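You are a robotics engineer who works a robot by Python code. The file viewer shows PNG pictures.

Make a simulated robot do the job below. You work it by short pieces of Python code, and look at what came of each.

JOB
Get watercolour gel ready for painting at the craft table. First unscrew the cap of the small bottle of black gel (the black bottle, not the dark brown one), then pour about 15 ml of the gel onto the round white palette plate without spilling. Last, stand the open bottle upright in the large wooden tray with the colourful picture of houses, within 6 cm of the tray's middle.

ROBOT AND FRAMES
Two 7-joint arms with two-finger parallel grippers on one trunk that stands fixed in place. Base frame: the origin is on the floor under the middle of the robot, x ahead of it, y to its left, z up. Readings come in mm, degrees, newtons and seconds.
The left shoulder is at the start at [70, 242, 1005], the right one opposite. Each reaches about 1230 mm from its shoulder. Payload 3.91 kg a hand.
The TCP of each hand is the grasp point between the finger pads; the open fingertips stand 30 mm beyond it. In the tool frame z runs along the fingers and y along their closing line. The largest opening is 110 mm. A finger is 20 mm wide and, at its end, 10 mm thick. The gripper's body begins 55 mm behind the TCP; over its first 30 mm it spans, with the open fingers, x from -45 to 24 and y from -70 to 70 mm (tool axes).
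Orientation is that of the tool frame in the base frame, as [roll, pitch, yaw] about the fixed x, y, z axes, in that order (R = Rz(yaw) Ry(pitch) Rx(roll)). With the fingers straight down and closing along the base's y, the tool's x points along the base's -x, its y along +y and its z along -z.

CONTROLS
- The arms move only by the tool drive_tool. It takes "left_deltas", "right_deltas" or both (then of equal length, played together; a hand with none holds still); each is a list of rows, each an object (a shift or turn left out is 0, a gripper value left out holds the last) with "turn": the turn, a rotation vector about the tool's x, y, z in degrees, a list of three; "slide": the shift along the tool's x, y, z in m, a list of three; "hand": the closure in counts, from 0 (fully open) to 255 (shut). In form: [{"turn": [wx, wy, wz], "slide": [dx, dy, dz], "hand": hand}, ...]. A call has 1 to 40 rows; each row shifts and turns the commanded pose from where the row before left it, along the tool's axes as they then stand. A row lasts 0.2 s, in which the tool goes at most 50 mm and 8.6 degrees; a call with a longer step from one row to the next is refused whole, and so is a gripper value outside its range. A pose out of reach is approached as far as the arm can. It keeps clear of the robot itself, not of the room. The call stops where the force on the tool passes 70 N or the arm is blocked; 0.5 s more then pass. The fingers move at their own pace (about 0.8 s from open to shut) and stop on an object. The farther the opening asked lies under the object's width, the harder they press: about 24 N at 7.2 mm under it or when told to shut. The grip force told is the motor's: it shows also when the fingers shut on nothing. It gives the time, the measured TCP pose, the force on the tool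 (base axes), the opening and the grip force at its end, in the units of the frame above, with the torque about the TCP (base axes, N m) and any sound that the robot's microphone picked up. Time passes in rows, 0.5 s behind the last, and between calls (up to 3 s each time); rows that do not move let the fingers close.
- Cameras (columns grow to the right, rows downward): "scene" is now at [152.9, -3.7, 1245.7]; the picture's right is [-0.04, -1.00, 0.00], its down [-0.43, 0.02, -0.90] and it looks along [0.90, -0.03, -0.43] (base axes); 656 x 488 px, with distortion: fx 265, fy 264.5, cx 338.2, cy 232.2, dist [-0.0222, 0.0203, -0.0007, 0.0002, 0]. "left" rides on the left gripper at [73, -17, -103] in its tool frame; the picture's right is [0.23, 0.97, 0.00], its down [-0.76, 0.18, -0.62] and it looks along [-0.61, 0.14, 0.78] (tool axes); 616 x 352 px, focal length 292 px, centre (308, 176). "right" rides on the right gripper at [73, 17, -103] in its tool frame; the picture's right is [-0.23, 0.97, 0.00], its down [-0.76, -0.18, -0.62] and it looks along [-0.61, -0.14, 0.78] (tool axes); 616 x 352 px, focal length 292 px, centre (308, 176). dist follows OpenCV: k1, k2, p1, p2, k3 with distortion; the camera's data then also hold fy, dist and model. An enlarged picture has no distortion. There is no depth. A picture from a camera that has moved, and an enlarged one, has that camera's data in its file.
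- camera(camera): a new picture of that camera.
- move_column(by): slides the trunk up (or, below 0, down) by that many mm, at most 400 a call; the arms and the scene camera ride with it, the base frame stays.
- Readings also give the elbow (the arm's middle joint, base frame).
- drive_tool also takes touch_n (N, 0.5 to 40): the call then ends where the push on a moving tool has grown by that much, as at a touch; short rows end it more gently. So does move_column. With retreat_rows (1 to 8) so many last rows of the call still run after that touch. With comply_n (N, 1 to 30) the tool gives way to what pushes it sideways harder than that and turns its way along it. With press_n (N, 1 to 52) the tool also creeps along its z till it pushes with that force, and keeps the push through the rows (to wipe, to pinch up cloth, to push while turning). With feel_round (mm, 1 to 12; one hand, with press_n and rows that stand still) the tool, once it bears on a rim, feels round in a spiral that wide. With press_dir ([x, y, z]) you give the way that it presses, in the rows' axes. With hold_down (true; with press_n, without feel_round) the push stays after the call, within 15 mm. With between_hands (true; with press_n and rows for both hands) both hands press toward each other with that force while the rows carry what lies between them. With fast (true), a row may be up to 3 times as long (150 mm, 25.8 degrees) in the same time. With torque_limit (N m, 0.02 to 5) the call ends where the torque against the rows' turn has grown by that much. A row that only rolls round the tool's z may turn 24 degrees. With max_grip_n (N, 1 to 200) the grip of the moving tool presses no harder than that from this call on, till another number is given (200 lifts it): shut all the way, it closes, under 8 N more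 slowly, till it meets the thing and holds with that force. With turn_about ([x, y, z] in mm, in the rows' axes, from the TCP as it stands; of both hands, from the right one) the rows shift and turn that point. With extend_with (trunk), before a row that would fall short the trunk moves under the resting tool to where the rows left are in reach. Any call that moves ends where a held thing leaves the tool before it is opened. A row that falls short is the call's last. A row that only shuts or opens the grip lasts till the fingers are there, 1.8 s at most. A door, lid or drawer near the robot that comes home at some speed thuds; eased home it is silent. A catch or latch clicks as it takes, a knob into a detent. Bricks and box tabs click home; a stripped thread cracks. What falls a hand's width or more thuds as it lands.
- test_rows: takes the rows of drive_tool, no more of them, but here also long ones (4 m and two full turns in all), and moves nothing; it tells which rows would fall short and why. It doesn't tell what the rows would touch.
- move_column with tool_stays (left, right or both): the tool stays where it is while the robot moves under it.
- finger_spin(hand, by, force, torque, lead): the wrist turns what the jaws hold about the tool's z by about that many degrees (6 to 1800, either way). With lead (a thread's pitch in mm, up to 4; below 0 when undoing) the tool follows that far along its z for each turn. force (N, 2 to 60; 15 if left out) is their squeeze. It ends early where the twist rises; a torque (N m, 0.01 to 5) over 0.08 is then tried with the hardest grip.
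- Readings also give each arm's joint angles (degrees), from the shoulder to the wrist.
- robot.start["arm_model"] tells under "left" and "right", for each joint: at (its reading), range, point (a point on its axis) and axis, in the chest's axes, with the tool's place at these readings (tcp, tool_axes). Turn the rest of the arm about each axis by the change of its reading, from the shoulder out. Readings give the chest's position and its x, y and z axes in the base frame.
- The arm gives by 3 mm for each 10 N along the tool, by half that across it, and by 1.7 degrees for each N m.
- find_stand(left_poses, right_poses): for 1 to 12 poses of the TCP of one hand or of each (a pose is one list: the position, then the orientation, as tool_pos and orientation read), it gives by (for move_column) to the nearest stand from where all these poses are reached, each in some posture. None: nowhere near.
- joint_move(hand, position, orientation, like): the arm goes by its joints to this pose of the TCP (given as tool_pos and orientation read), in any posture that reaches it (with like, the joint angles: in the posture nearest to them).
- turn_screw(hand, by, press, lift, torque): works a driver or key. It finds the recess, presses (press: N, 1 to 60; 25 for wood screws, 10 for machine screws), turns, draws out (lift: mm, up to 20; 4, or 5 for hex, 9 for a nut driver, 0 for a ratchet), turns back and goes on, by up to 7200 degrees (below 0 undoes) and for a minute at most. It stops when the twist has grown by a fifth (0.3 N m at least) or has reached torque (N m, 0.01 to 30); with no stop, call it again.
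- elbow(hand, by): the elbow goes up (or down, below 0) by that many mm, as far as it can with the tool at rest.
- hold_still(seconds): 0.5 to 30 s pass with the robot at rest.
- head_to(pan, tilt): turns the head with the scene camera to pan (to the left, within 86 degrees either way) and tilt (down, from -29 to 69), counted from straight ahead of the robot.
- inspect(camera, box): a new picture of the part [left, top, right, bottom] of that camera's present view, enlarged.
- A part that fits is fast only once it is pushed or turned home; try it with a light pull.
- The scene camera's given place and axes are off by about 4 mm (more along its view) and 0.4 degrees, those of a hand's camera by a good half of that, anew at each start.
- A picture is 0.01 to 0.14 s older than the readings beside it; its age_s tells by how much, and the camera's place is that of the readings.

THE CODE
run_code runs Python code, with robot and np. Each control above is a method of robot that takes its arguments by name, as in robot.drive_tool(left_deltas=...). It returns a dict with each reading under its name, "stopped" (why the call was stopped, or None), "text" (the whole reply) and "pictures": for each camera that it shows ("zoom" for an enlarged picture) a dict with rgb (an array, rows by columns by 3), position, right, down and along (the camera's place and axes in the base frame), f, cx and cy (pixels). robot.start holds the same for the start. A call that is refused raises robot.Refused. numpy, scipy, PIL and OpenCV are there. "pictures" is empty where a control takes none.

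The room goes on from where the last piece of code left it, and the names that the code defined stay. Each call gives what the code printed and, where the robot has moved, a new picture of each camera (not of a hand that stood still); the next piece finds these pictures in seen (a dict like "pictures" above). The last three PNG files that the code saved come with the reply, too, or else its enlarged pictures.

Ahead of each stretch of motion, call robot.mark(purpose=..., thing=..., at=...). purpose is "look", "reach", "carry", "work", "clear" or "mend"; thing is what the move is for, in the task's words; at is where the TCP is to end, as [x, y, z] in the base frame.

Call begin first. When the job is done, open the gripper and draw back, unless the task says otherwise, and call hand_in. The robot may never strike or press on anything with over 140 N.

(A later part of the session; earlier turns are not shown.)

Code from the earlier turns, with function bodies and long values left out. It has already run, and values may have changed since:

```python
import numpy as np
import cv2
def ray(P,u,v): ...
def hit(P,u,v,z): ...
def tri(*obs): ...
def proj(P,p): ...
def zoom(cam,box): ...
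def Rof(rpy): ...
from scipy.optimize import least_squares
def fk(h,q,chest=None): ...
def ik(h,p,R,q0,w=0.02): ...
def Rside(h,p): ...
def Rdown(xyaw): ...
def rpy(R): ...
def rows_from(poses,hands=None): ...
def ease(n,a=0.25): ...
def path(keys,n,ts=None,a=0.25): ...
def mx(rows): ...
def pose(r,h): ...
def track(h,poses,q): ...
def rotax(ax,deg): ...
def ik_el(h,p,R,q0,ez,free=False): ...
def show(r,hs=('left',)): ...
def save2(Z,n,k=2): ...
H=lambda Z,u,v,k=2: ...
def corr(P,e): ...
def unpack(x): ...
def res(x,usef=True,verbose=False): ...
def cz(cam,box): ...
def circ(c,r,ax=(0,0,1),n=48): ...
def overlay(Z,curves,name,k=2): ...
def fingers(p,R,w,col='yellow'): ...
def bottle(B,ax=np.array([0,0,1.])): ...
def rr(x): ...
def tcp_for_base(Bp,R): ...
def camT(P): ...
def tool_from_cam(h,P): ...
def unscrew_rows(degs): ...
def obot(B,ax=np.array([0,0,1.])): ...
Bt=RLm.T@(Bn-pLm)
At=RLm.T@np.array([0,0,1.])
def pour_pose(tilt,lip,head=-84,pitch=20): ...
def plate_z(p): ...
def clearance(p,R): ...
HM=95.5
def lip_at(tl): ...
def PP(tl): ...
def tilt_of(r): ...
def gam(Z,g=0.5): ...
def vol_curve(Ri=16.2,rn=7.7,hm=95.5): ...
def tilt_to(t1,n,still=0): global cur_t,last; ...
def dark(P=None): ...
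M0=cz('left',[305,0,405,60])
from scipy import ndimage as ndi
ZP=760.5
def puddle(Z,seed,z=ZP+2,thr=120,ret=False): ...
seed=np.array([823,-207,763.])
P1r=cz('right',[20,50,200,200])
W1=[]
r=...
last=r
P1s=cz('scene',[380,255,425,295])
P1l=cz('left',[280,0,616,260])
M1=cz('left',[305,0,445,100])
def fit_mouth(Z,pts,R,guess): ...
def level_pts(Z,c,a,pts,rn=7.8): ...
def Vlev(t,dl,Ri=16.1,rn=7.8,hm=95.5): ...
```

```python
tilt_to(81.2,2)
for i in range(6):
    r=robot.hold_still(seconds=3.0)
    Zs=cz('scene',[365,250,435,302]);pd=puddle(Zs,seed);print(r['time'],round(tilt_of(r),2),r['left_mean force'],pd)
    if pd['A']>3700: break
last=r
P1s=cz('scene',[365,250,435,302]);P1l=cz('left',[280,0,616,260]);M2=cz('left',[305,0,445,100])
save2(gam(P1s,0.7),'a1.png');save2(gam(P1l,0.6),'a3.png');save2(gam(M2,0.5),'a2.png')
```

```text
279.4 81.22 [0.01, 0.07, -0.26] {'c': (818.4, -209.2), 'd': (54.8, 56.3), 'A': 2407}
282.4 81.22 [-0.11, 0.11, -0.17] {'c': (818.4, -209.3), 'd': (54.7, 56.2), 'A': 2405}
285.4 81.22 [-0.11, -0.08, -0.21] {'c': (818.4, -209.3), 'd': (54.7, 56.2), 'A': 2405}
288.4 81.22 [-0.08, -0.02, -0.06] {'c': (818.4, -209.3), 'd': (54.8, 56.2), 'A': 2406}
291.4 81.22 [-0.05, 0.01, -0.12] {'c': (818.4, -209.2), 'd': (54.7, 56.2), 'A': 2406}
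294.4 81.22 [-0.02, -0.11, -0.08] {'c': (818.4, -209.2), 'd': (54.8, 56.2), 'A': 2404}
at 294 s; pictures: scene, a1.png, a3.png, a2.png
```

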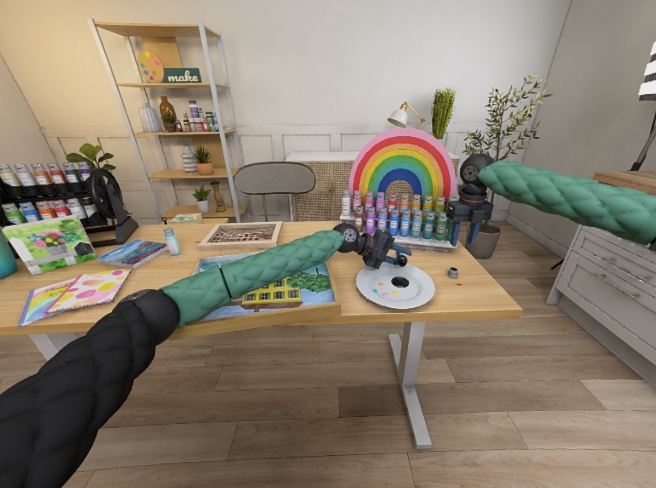

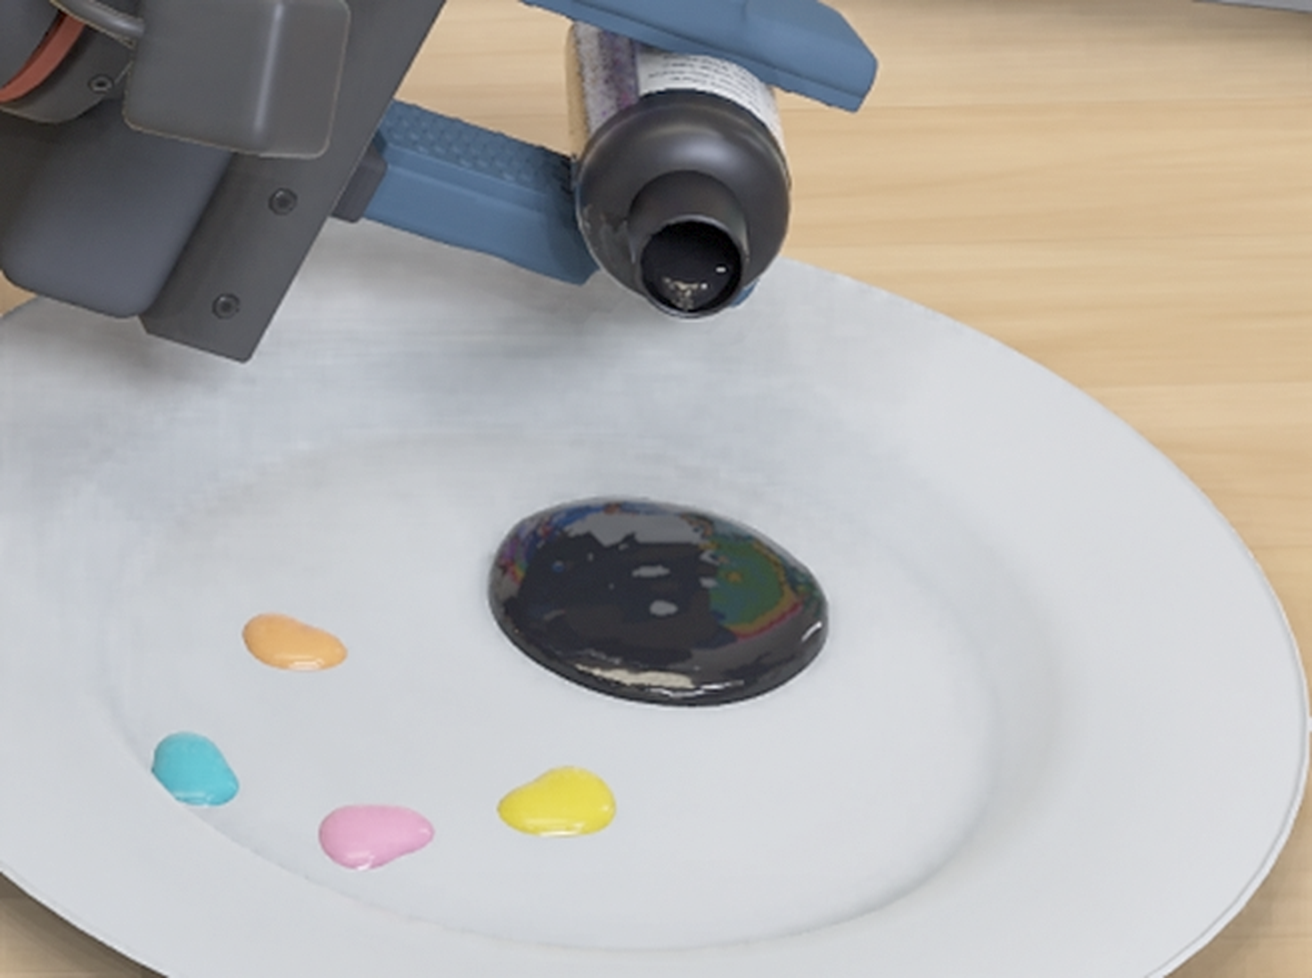

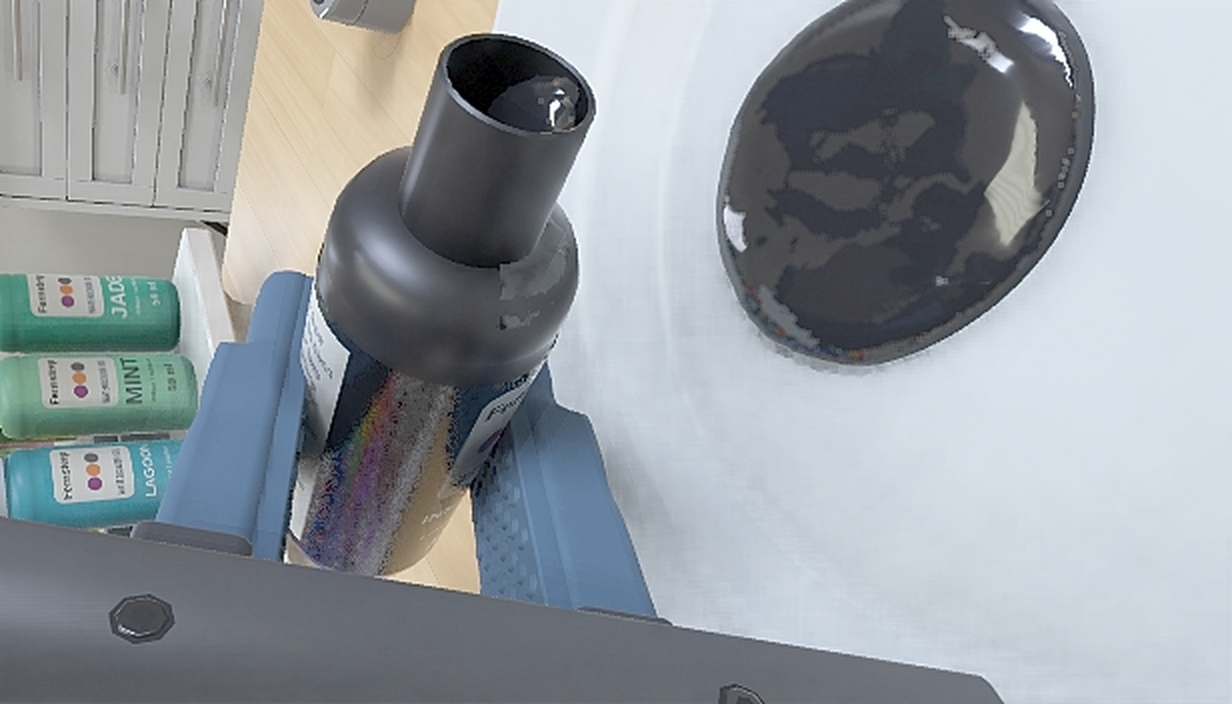

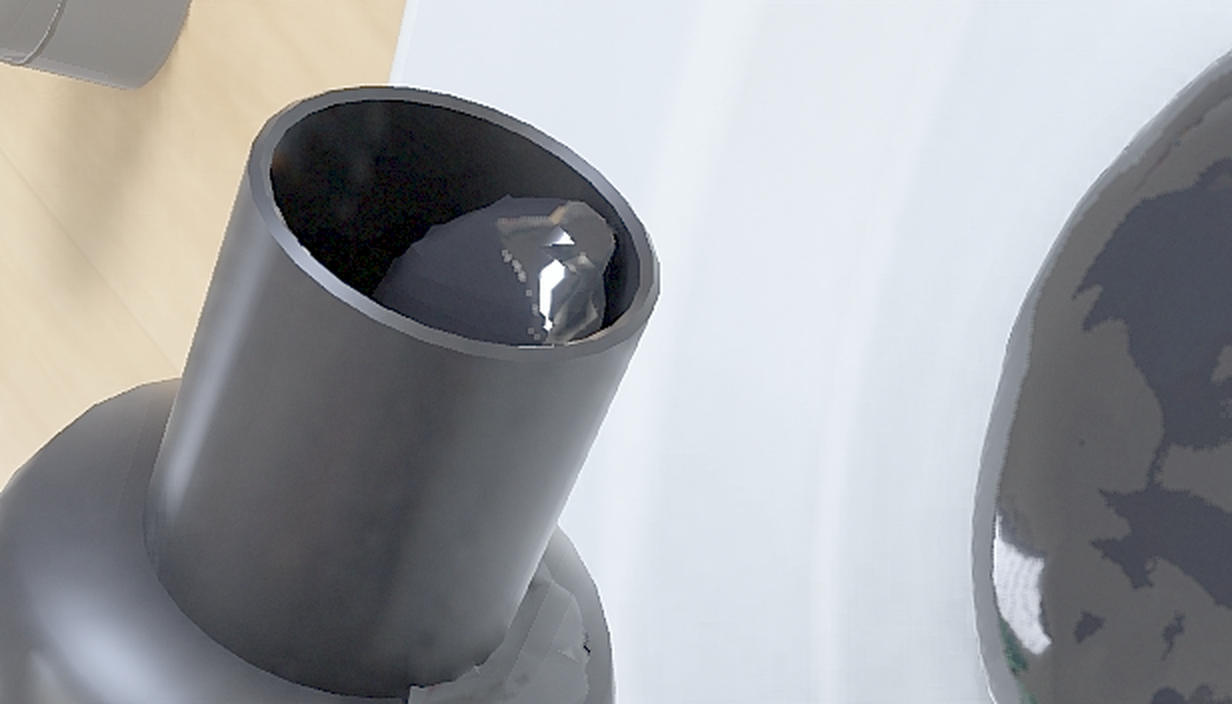

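```python
print([l for l in last['text'].split('\n') if not l.startswith(('left_','right_'))])
tilt_to(79.0,3);show(last)
M3=cz('left',[305,0,445,100])
p,R=PP(79.0);a=R@At;b=p+R@Bt
def rolled(pose_,deg):
    p,R=pose_;a=R@At;b=p+R@Bt;Q=rotax(a,deg);return b+Q@(p-b),Q@R
for dg in (-8,8): print(dg,clearance(*rolled((p,R),dg)),rolled((p,R),dg)[1][:,2].round(2))
save2(gam(M3,0.5),'a2.png')
```

```text
['time: 294.4', 'the left forearm leant on something, up to 16 N', 'trunk travel left (down, up): [-456.0, 484.0]', 'chest position: [10.6, -3.9, 1011.3]', 'chest axes: [[1.0, 0.0001, -0.0096], [-0.0001, 1.0, 0.0028], [0.0096, -0.0028, 0.9999]]', 'head pan, tilt: [-2.1, 25.2]']
t 295.5 stopped None chest [9.3, -3.6, 1009.8]
left [871.0, -213.7, 823.8] [-114.1, -3.0, -172.5] F [0.3, 0.5, -0.5] T [0.03, 0.0, -0.01] w 29.7 gf 23.7 
   q [73.5, 18.7, -76.5, 82.8, 109.1, -36.7, 53.6] elbow [575.3, 381.5, 866.9]
-8 {'bottle': np.float64(20.6), 'finger': np.float64(12.5), 'body': np.float64(25.8), 'cam': np.float64(110.8)} [ 0.08 -0.85 -0.52]
8 {'bottle': np.float64(20.6), 'finger': np.float64(14.1), 'body': np.float64(5.3), 'cam': np.float64(89.5)} [ 0.11 -0.95 -0.28]
at 295 s; pictures: scene, a2.png
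```

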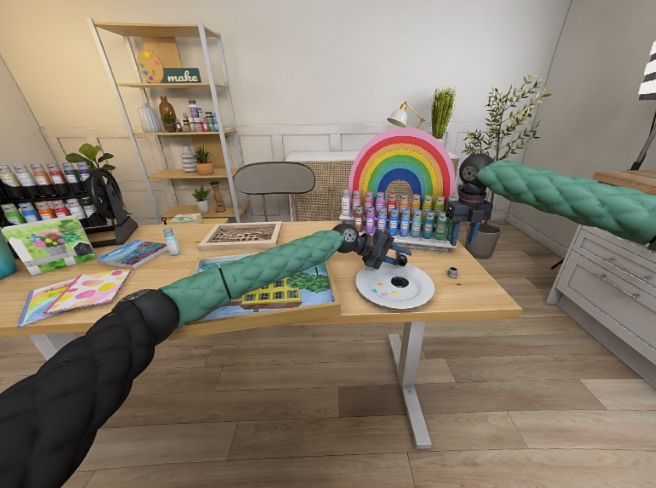

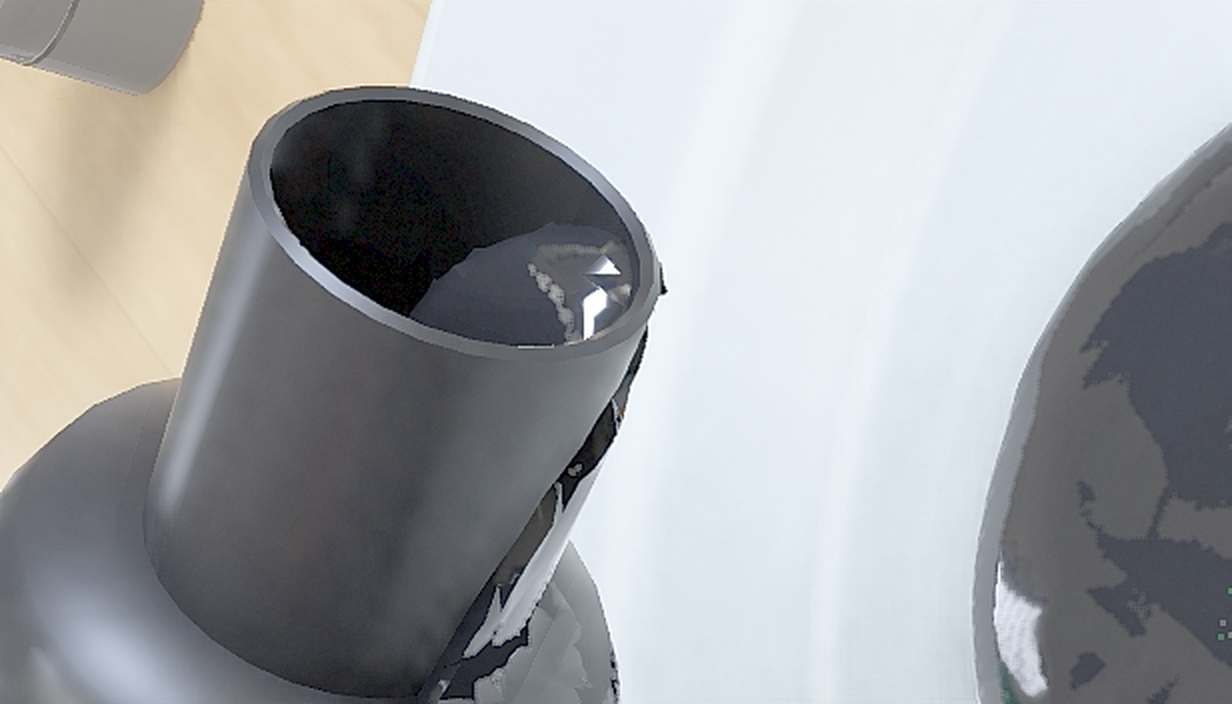

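```python
def extra(r): return [l for l in r['text'].split('\n') if not l.startswith(('left_','right_','time','chest','head','trunk')) and 'joints allow' not in l]
_show=show
def show(r,hs=('left',)):
    _show(r,hs);print('   EXTRA',extra(r))
print(extra(last))
robot.mark(purpose='mend',thing='left forearm off the tray rim',at=last['left_tool_pos'])
last=robot.elbow(hand='left',by=80);show(last)
r=robot.hold_still(seconds=2);show(r);print(r['left_mean force'],tilt_of(r));last=r
M3=cz('left',[305,0,445,100]);save2(gam(M3,0.5),'a2.png')
C2=cz('scene',[150,225,370,345])
TC=[np.array(x) for x in [[627.4,393.3,795.5],[689.8,-17.9,795.5],[980.3,22.6,795.5],[923,433.6,795.5]]]
overlay(C2,[(TC+[TC[0]],'red')],'a1.png')
P1s=cz('scene',[365,250,435,302]);print(puddle(P1s,seed));save2(gam(P1s,0.7),'a3.png')
```

```text
['the left forearm leant on something, up to 16 N']
t 296.6 stopped None chest [10.4, -3.7, 1009.1]
left [871.3, -213.5, 823.3] [-114.1, -3.3, -172.5] F [-0.5, -0.6, -0.2] T [0.03, -0.02, 0.03] w 29.7 gf 23.9 
   q [84.5, 19.8, -92.7, 83.0, 129.5, -27.0, 43.6] elbow [586.8, 392.2, 959.8]
   EXTRA ['the left forearm leant on something, up to 13 N']
t 298.6 stopped None chest [10.5, -3.7, 1009.2]
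left [871.2, -213.9, 823.5] [-114.1, -3.2, -172.6] F [0.2, 0.1, 1.1] T [0.04, 0.02, -0.01] w 29.7 gf 24.1 
   q [84.5, 19.8, -92.6, 83.0, 129.4, -27.0, 43.7] elbow [586.9, 390.9, 956.7]
   EXTRA []
[0.11, -0.02, -0.2] 78.94214202493981
{'c': (818.3, -209.3), 'd': (54.7, 56.2), 'A': 2404}
at 299 s; pictures: scene, a2.png, a1.png, a3.png
```

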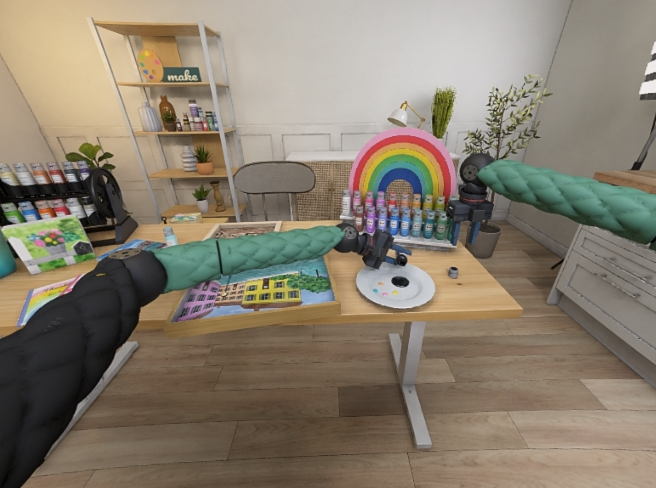

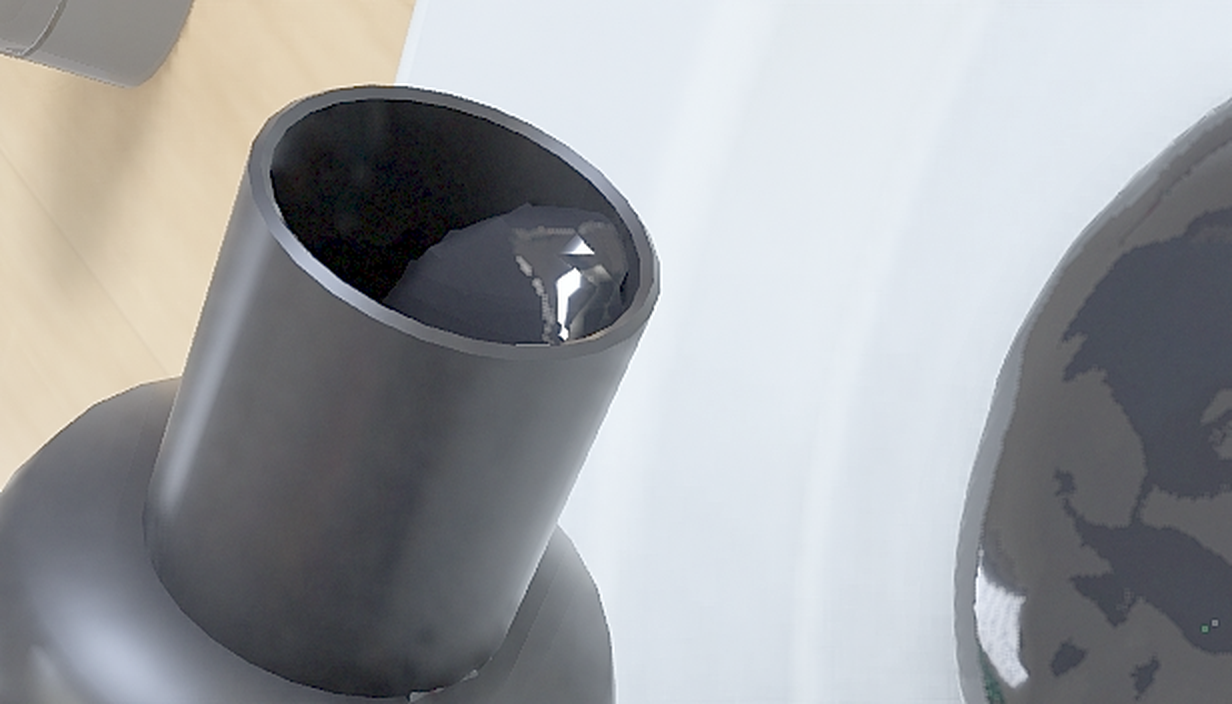

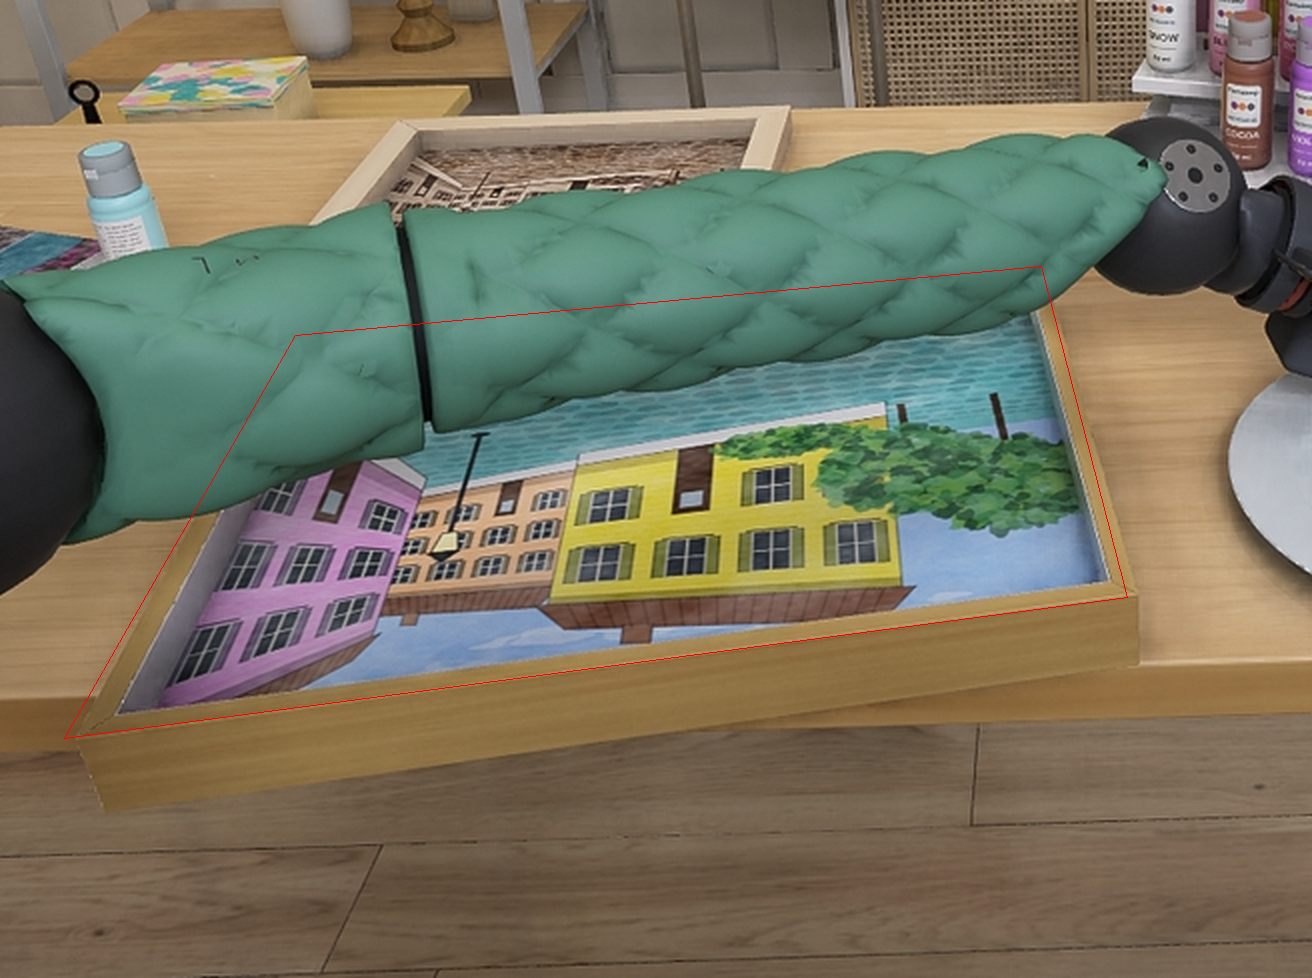

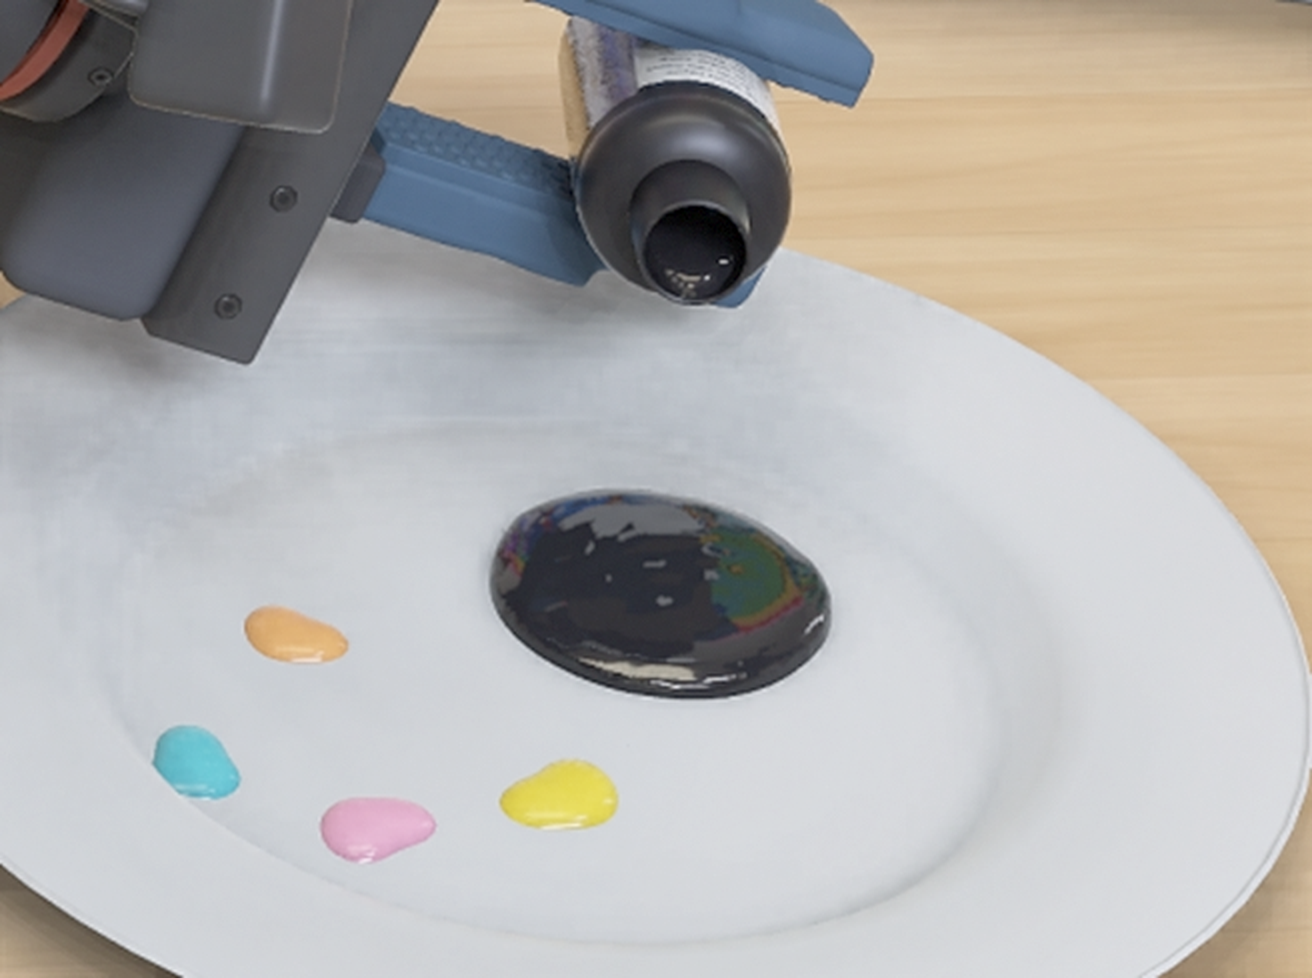

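```python
robot.mark(purpose='work',thing='pour gel onto the palette plate',at=[float(v) for v in PP(79)[0]])
ROLL=-8.4
last=robot.drive_tool(left_deltas=rows_from([PP(79.0),rolled(PP(79.0),ROLL)]));show(last)
r=robot.hold_still(seconds=3);print(r['left_mean force'],tilt_of(r),extra(r));last=r
M3=cz('left',[305,0,445,100]);save2(gam(M3,0.5),'a2.png')
P1s=cz('scene',[365,250,435,302]);print(puddle(P1s,seed));save2(gam(P1s,0.7),'a3.png')
```

```text
t 299.2 stopped None chest [10.8, -3.2, 1013.1]
left [871.5, -214.4, 824.2] [-122.1, -0.8, -173.9] F [-1.1, -0.7, 0.5] T [-0.04, 0.01, 0.01] w 29.7 gf 23.6 
   q [90.0, 18.2, -98.6, 82.2, 127.2, -29.9, 47.2] elbow [595.5, 376.1, 1009.2]
   EXTRA []
[-0.05, -0.2, -0.59] 78.6894201401862 []
{'c': (818.3, -209.1), 'd': (56.1, 58.2), 'A': 2551}
at 305 s; pictures: scene, left, a2.png, a3.png
```

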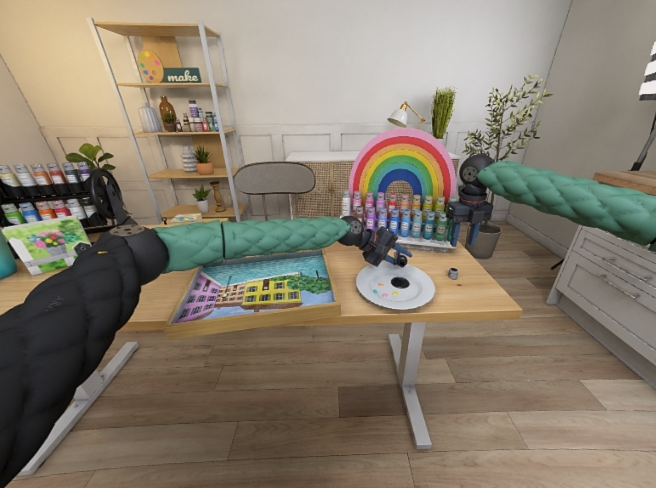

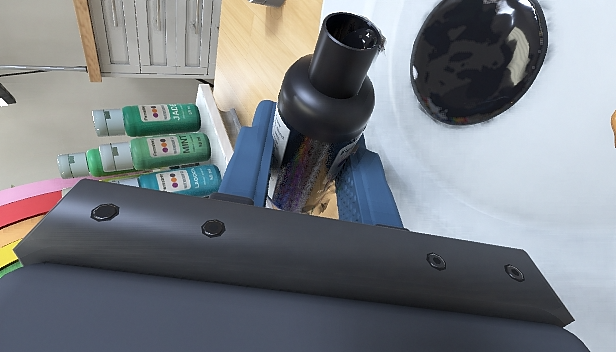

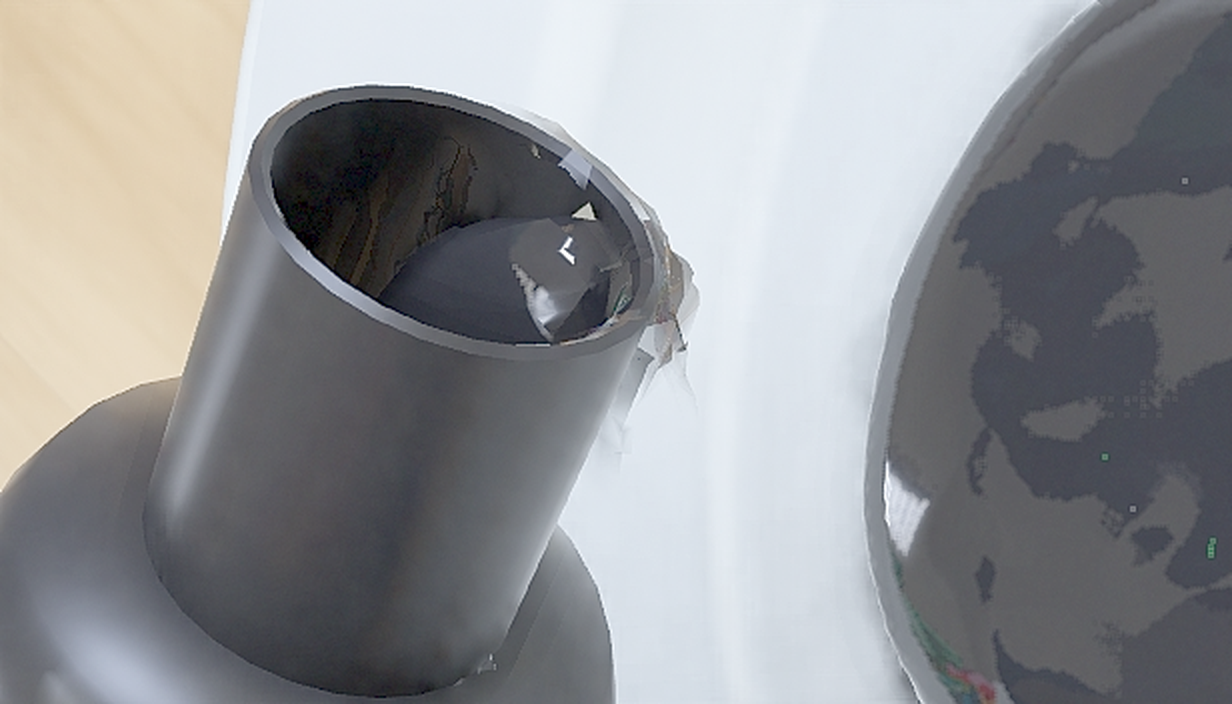

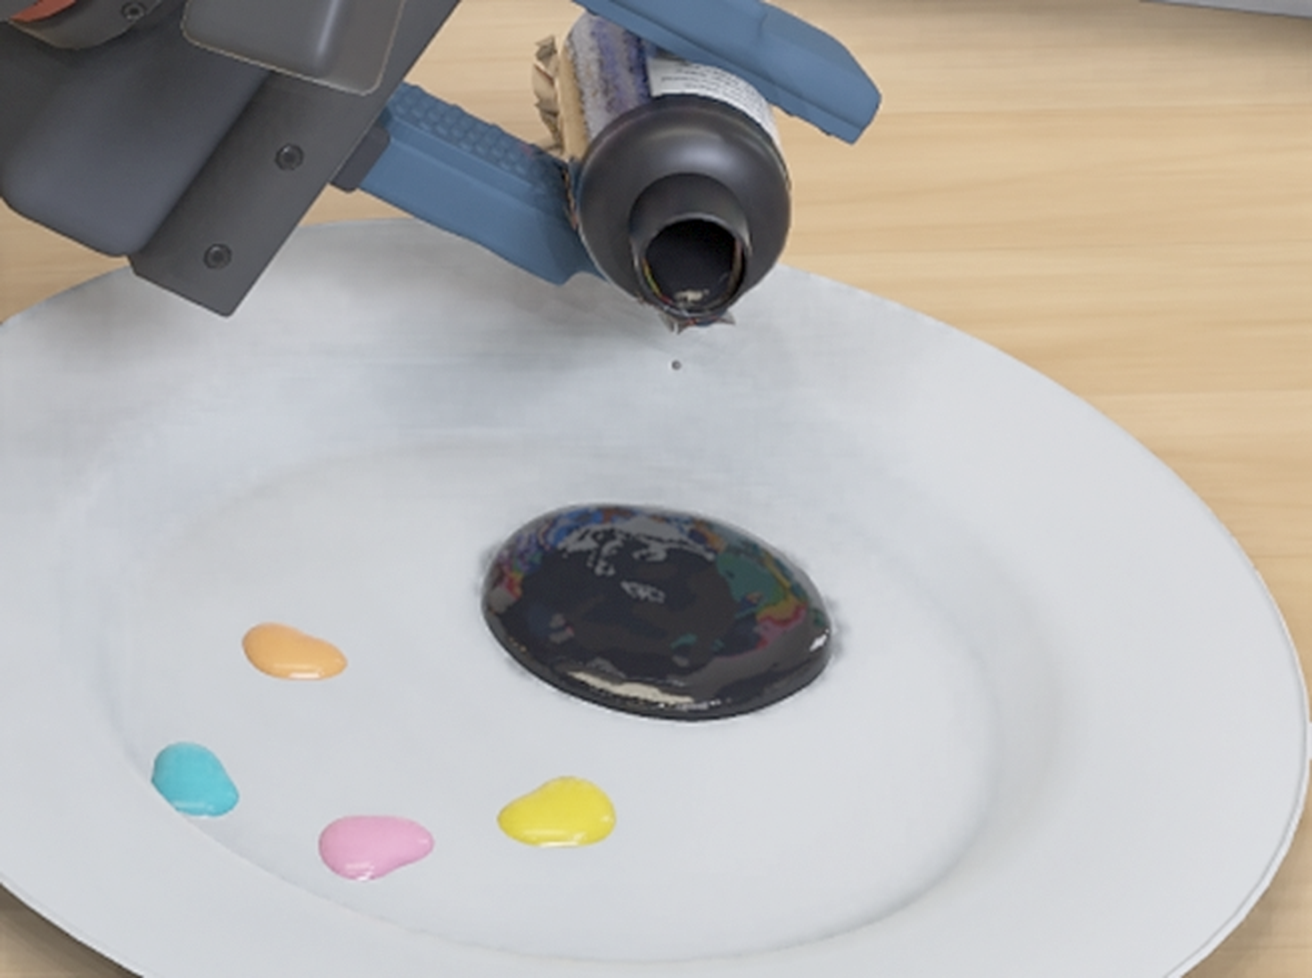

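```python
def PR(t,ro): return rolled(PP(t),ro)
last=robot.drive_tool(left_deltas=rows_from([PR(79,ROLL),PR(81.6,-2.0)]));show(last)
cur=(81.6,-2.0);hist=[];done=False
for i in range(16):
    Zs=cz('scene',[365,250,435,302]);pd=puddle(Zs,seed);hist.append(pd['A']);print(pd)
    if pd['A']>=3380: done=True;break
    if len(hist)>4 and hist[-1]-hist[-3]<8: break
    r=robot.hold_still(seconds=1.0);print(r['time'],round(tilt_of(r),2),r['left_mean force'],extra(r));last=r
if done:
    seq=[cur,(77,-7),(70,-8),(62,-8),(55,-7),(48,-6),(43,-5),(40,-5)]
    rows=rows_from([PR(*s) for s in seq]);print(mx(rows))
    last=robot.drive_tool(left_deltas=rows);show(last);cur=seq[-1]
P1s=cz('scene',[355,240,440,305]);P1l=cz('left',[280,0,616,260]);print(puddle(P1s,seed))
save2(gam(P1s,0.7),'a1.png');save2(gam(P1l,0.6),'a3.png')
```

```text
t 309.2 stopped None chest [10.4, -2.3, 1013.2]
left [870.6, -215.7, 826.3] [-115.7, -0.1, -174.1] F [0.3, 0.3, -0.5] T [0.03, 0.02, 0.04] w 29.7 gf 24.6 
   q [85.4, 19.4, -93.6, 82.9, 128.2, -27.6, 42.1] elbow [589.7, 385.0, 969.6]
   EXTRA []
{'c': (818.3, -209.2), 'd': (61.7, 64.1), 'A': 3083}
311.4 81.29 [0.13, -0.41, -0.5] []
{'c': (817.9, -209.1), 'd': (61.6, 63.9), 'A': 3063}
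313.6 81.29 [0.28, 0.26, -0.51] []
{'c': (817.8, -209.3), 'd': (63.2, 65.5), 'A': 3228}
315.6 81.29 [-0.28, -0.21, -0.31] []
{'c': (817.9, -209.5), 'd': (64.5, 67.1), 'A': 3367}
317.7 81.29 [0.25, 0.15, -0.56] []
{'c': (817.9, -209.4), 'd': (65.9, 67.8), 'A': 3486}
(np.float64(5.4), np.float64(9.0))
Traceback (most recent call last):
  File "code45", line 13, in <module>
    last=robot.drive_tool(left_deltas=rows);show(last);cur=seq[-1]
Refused: row 3 steps farther than a row can; nothing moved
at 319 s; pictures: scene, left, 187_zoom.png, 189_zoom.png, 191_zoom.png
```

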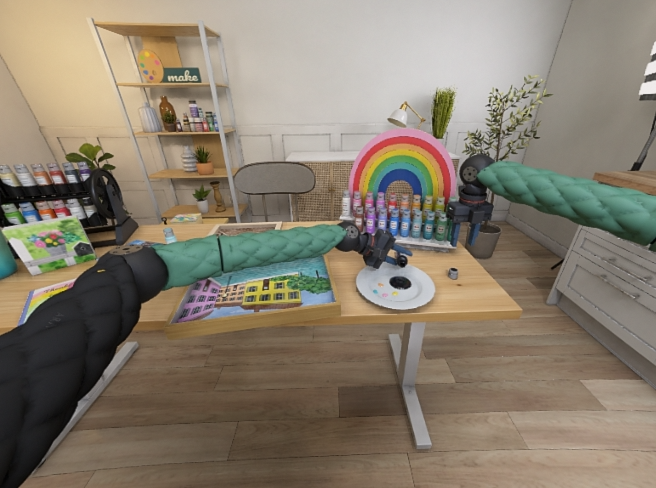

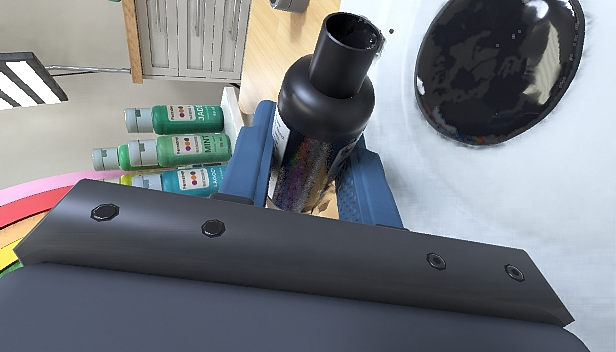

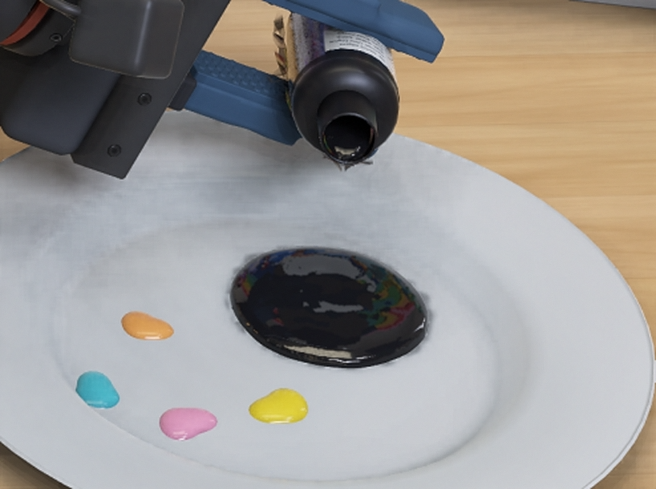

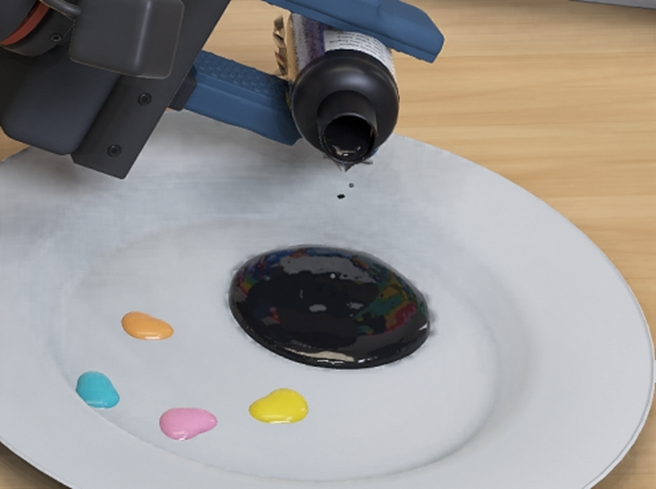

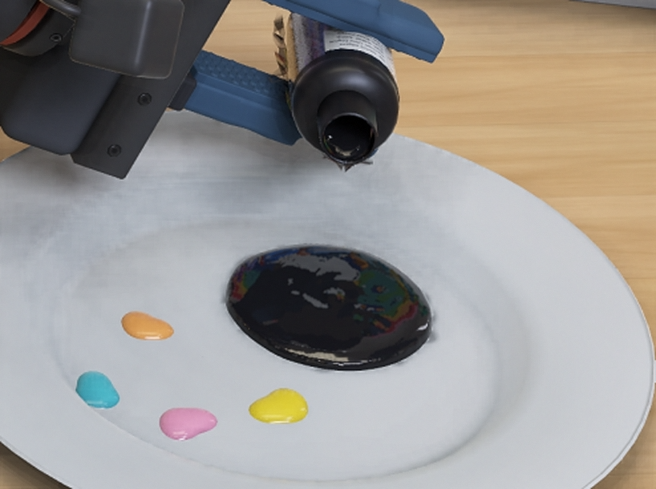

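```python
seq=[cur,(77.5,-6.5),(71,-7),(64.5,-7),(58,-7),(52,-6.5),(46.5,-6),(42.5,-5.5),(40,-5)]
rows=rows_from([PR(*s) for s in seq]);print(mx(rows))
last=robot.drive_tool(left_deltas=rows);show(last);cur=seq[-1]
P1s=cz('scene',[355,240,440,305]);P1l=cz('left',[280,0,616,260]);print(puddle(P1s,seed))
save2(gam(P1s,0.7),'a1.png');save2(gam(P1l,0.6),'a3.png')
```

```text
(np.float64(4.4), np.float64(7.3))
t 325.2 stopped None chest [11.5, -3.0, 1009.7]
left [856.3, -199.6, 836.5] [-126.7, -40.6, -152.1] F [0.1, 0.4, -0.8] T [0.0, 0.06, 0.0] w 29.7 gf 24.5 
   q [90.3, 20.6, -98.9, 84.5, 139.3, -28.8, 80.5] elbow [589.7, 399.9, 1006.5]
   EXTRA []
{'c': (818.4, -209.5), 'd': (67.3, 69.6), 'A': 3650}
at 326 s; pictures: scene, left, a1.png, a3.png
```

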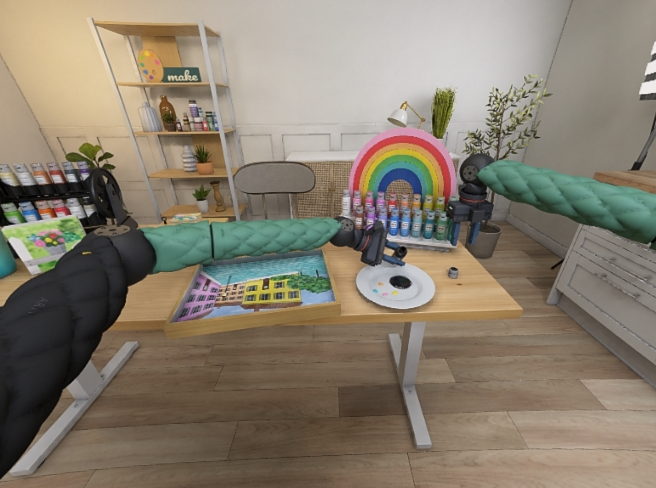

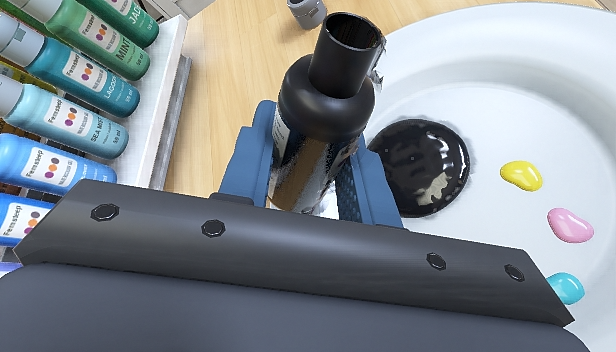

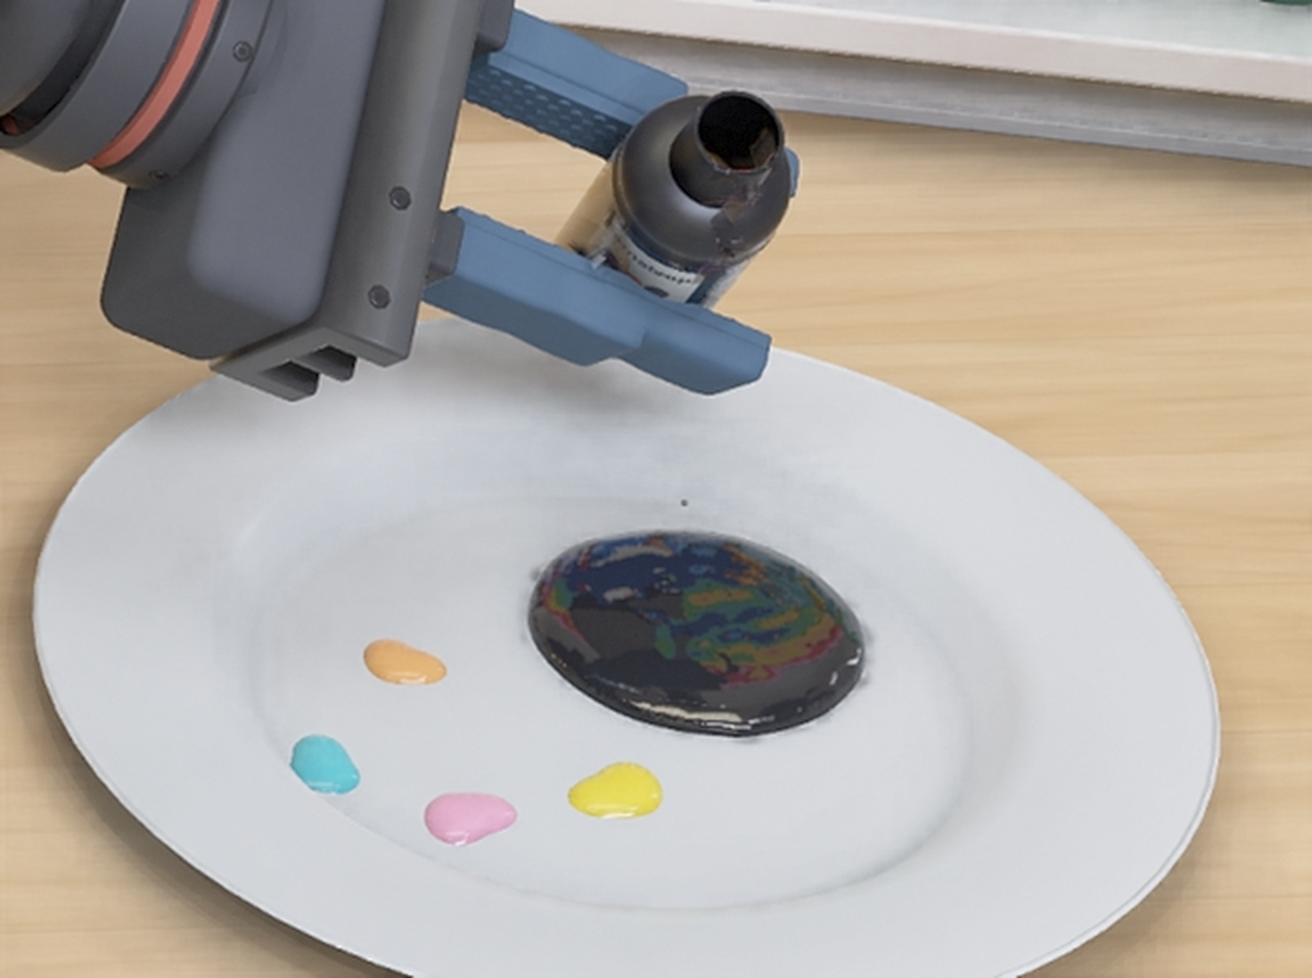

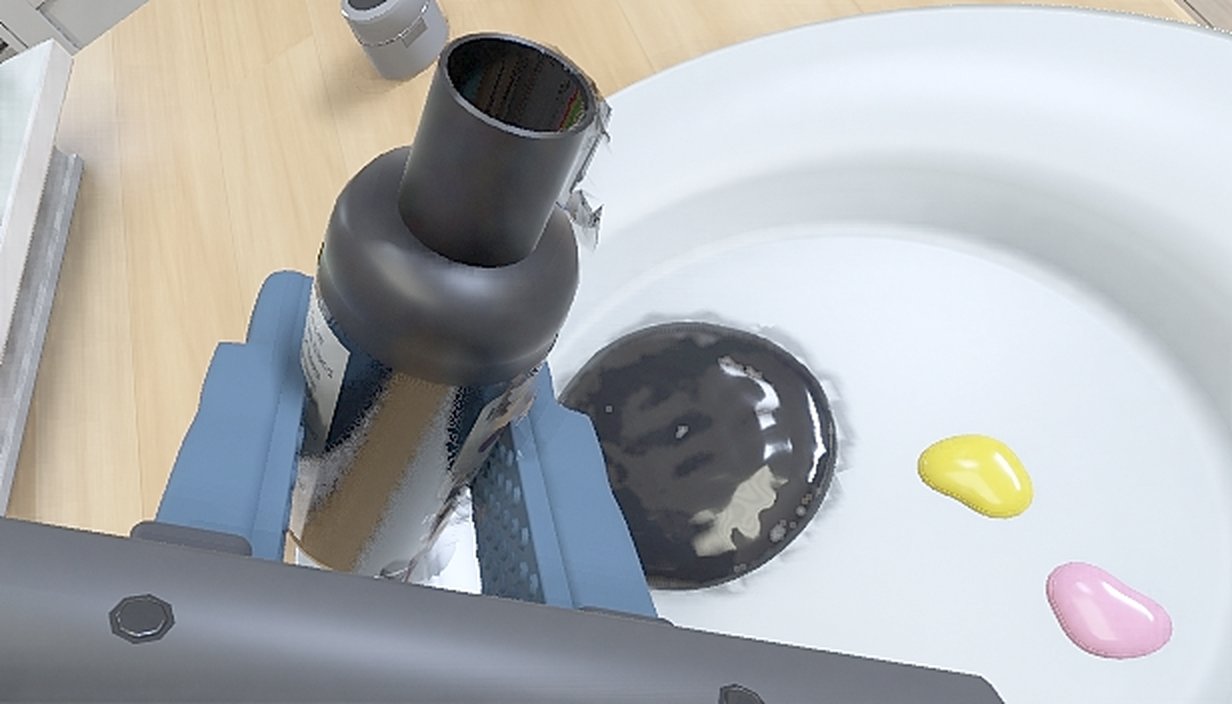

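```python
W2=[]
for i in range(9):
    r=robot.hold_still(seconds=10);W2.append(r['left_mean force']);print(r['time'],r['left_mean force'],extra(r))
    if r['left_mean force'][2]>-0.3: break
last=r
P1s=cz('scene',[340,235,470,325]);P1l=cz('left',[280,0,616,260]);print(puddle(P1s,seed))
save2(gam(P1s,0.7),'a1.png');save2(gam(P1l,0.6),'a3.png')
C2=cz('scene',[150,225,370,345]);save2(C2,'a2.png')
```

```text
336.3 [-0.06, 0.0, -0.52] []
346.3 [0.03, -0.07, -0.44] []
356.3 [0.0, -0.03, -0.53] []
366.3 [0.03, 0.05, -0.55] []
376.3 [0.02, -0.07, -0.59] []
386.3 [0.01, 0.01, -0.56] []
396.3 [-0.08, -0.05, -0.49] []
406.3 [0.12, 0.0, -0.47] []
416.3 [0.07, -0.03, -0.55] []
{'c': (818.4, -209.5), 'd': (64.8, 67.4), 'A': 3401}
at 416 s; pictures: scene, a1.png, a3.png, a2.png
```

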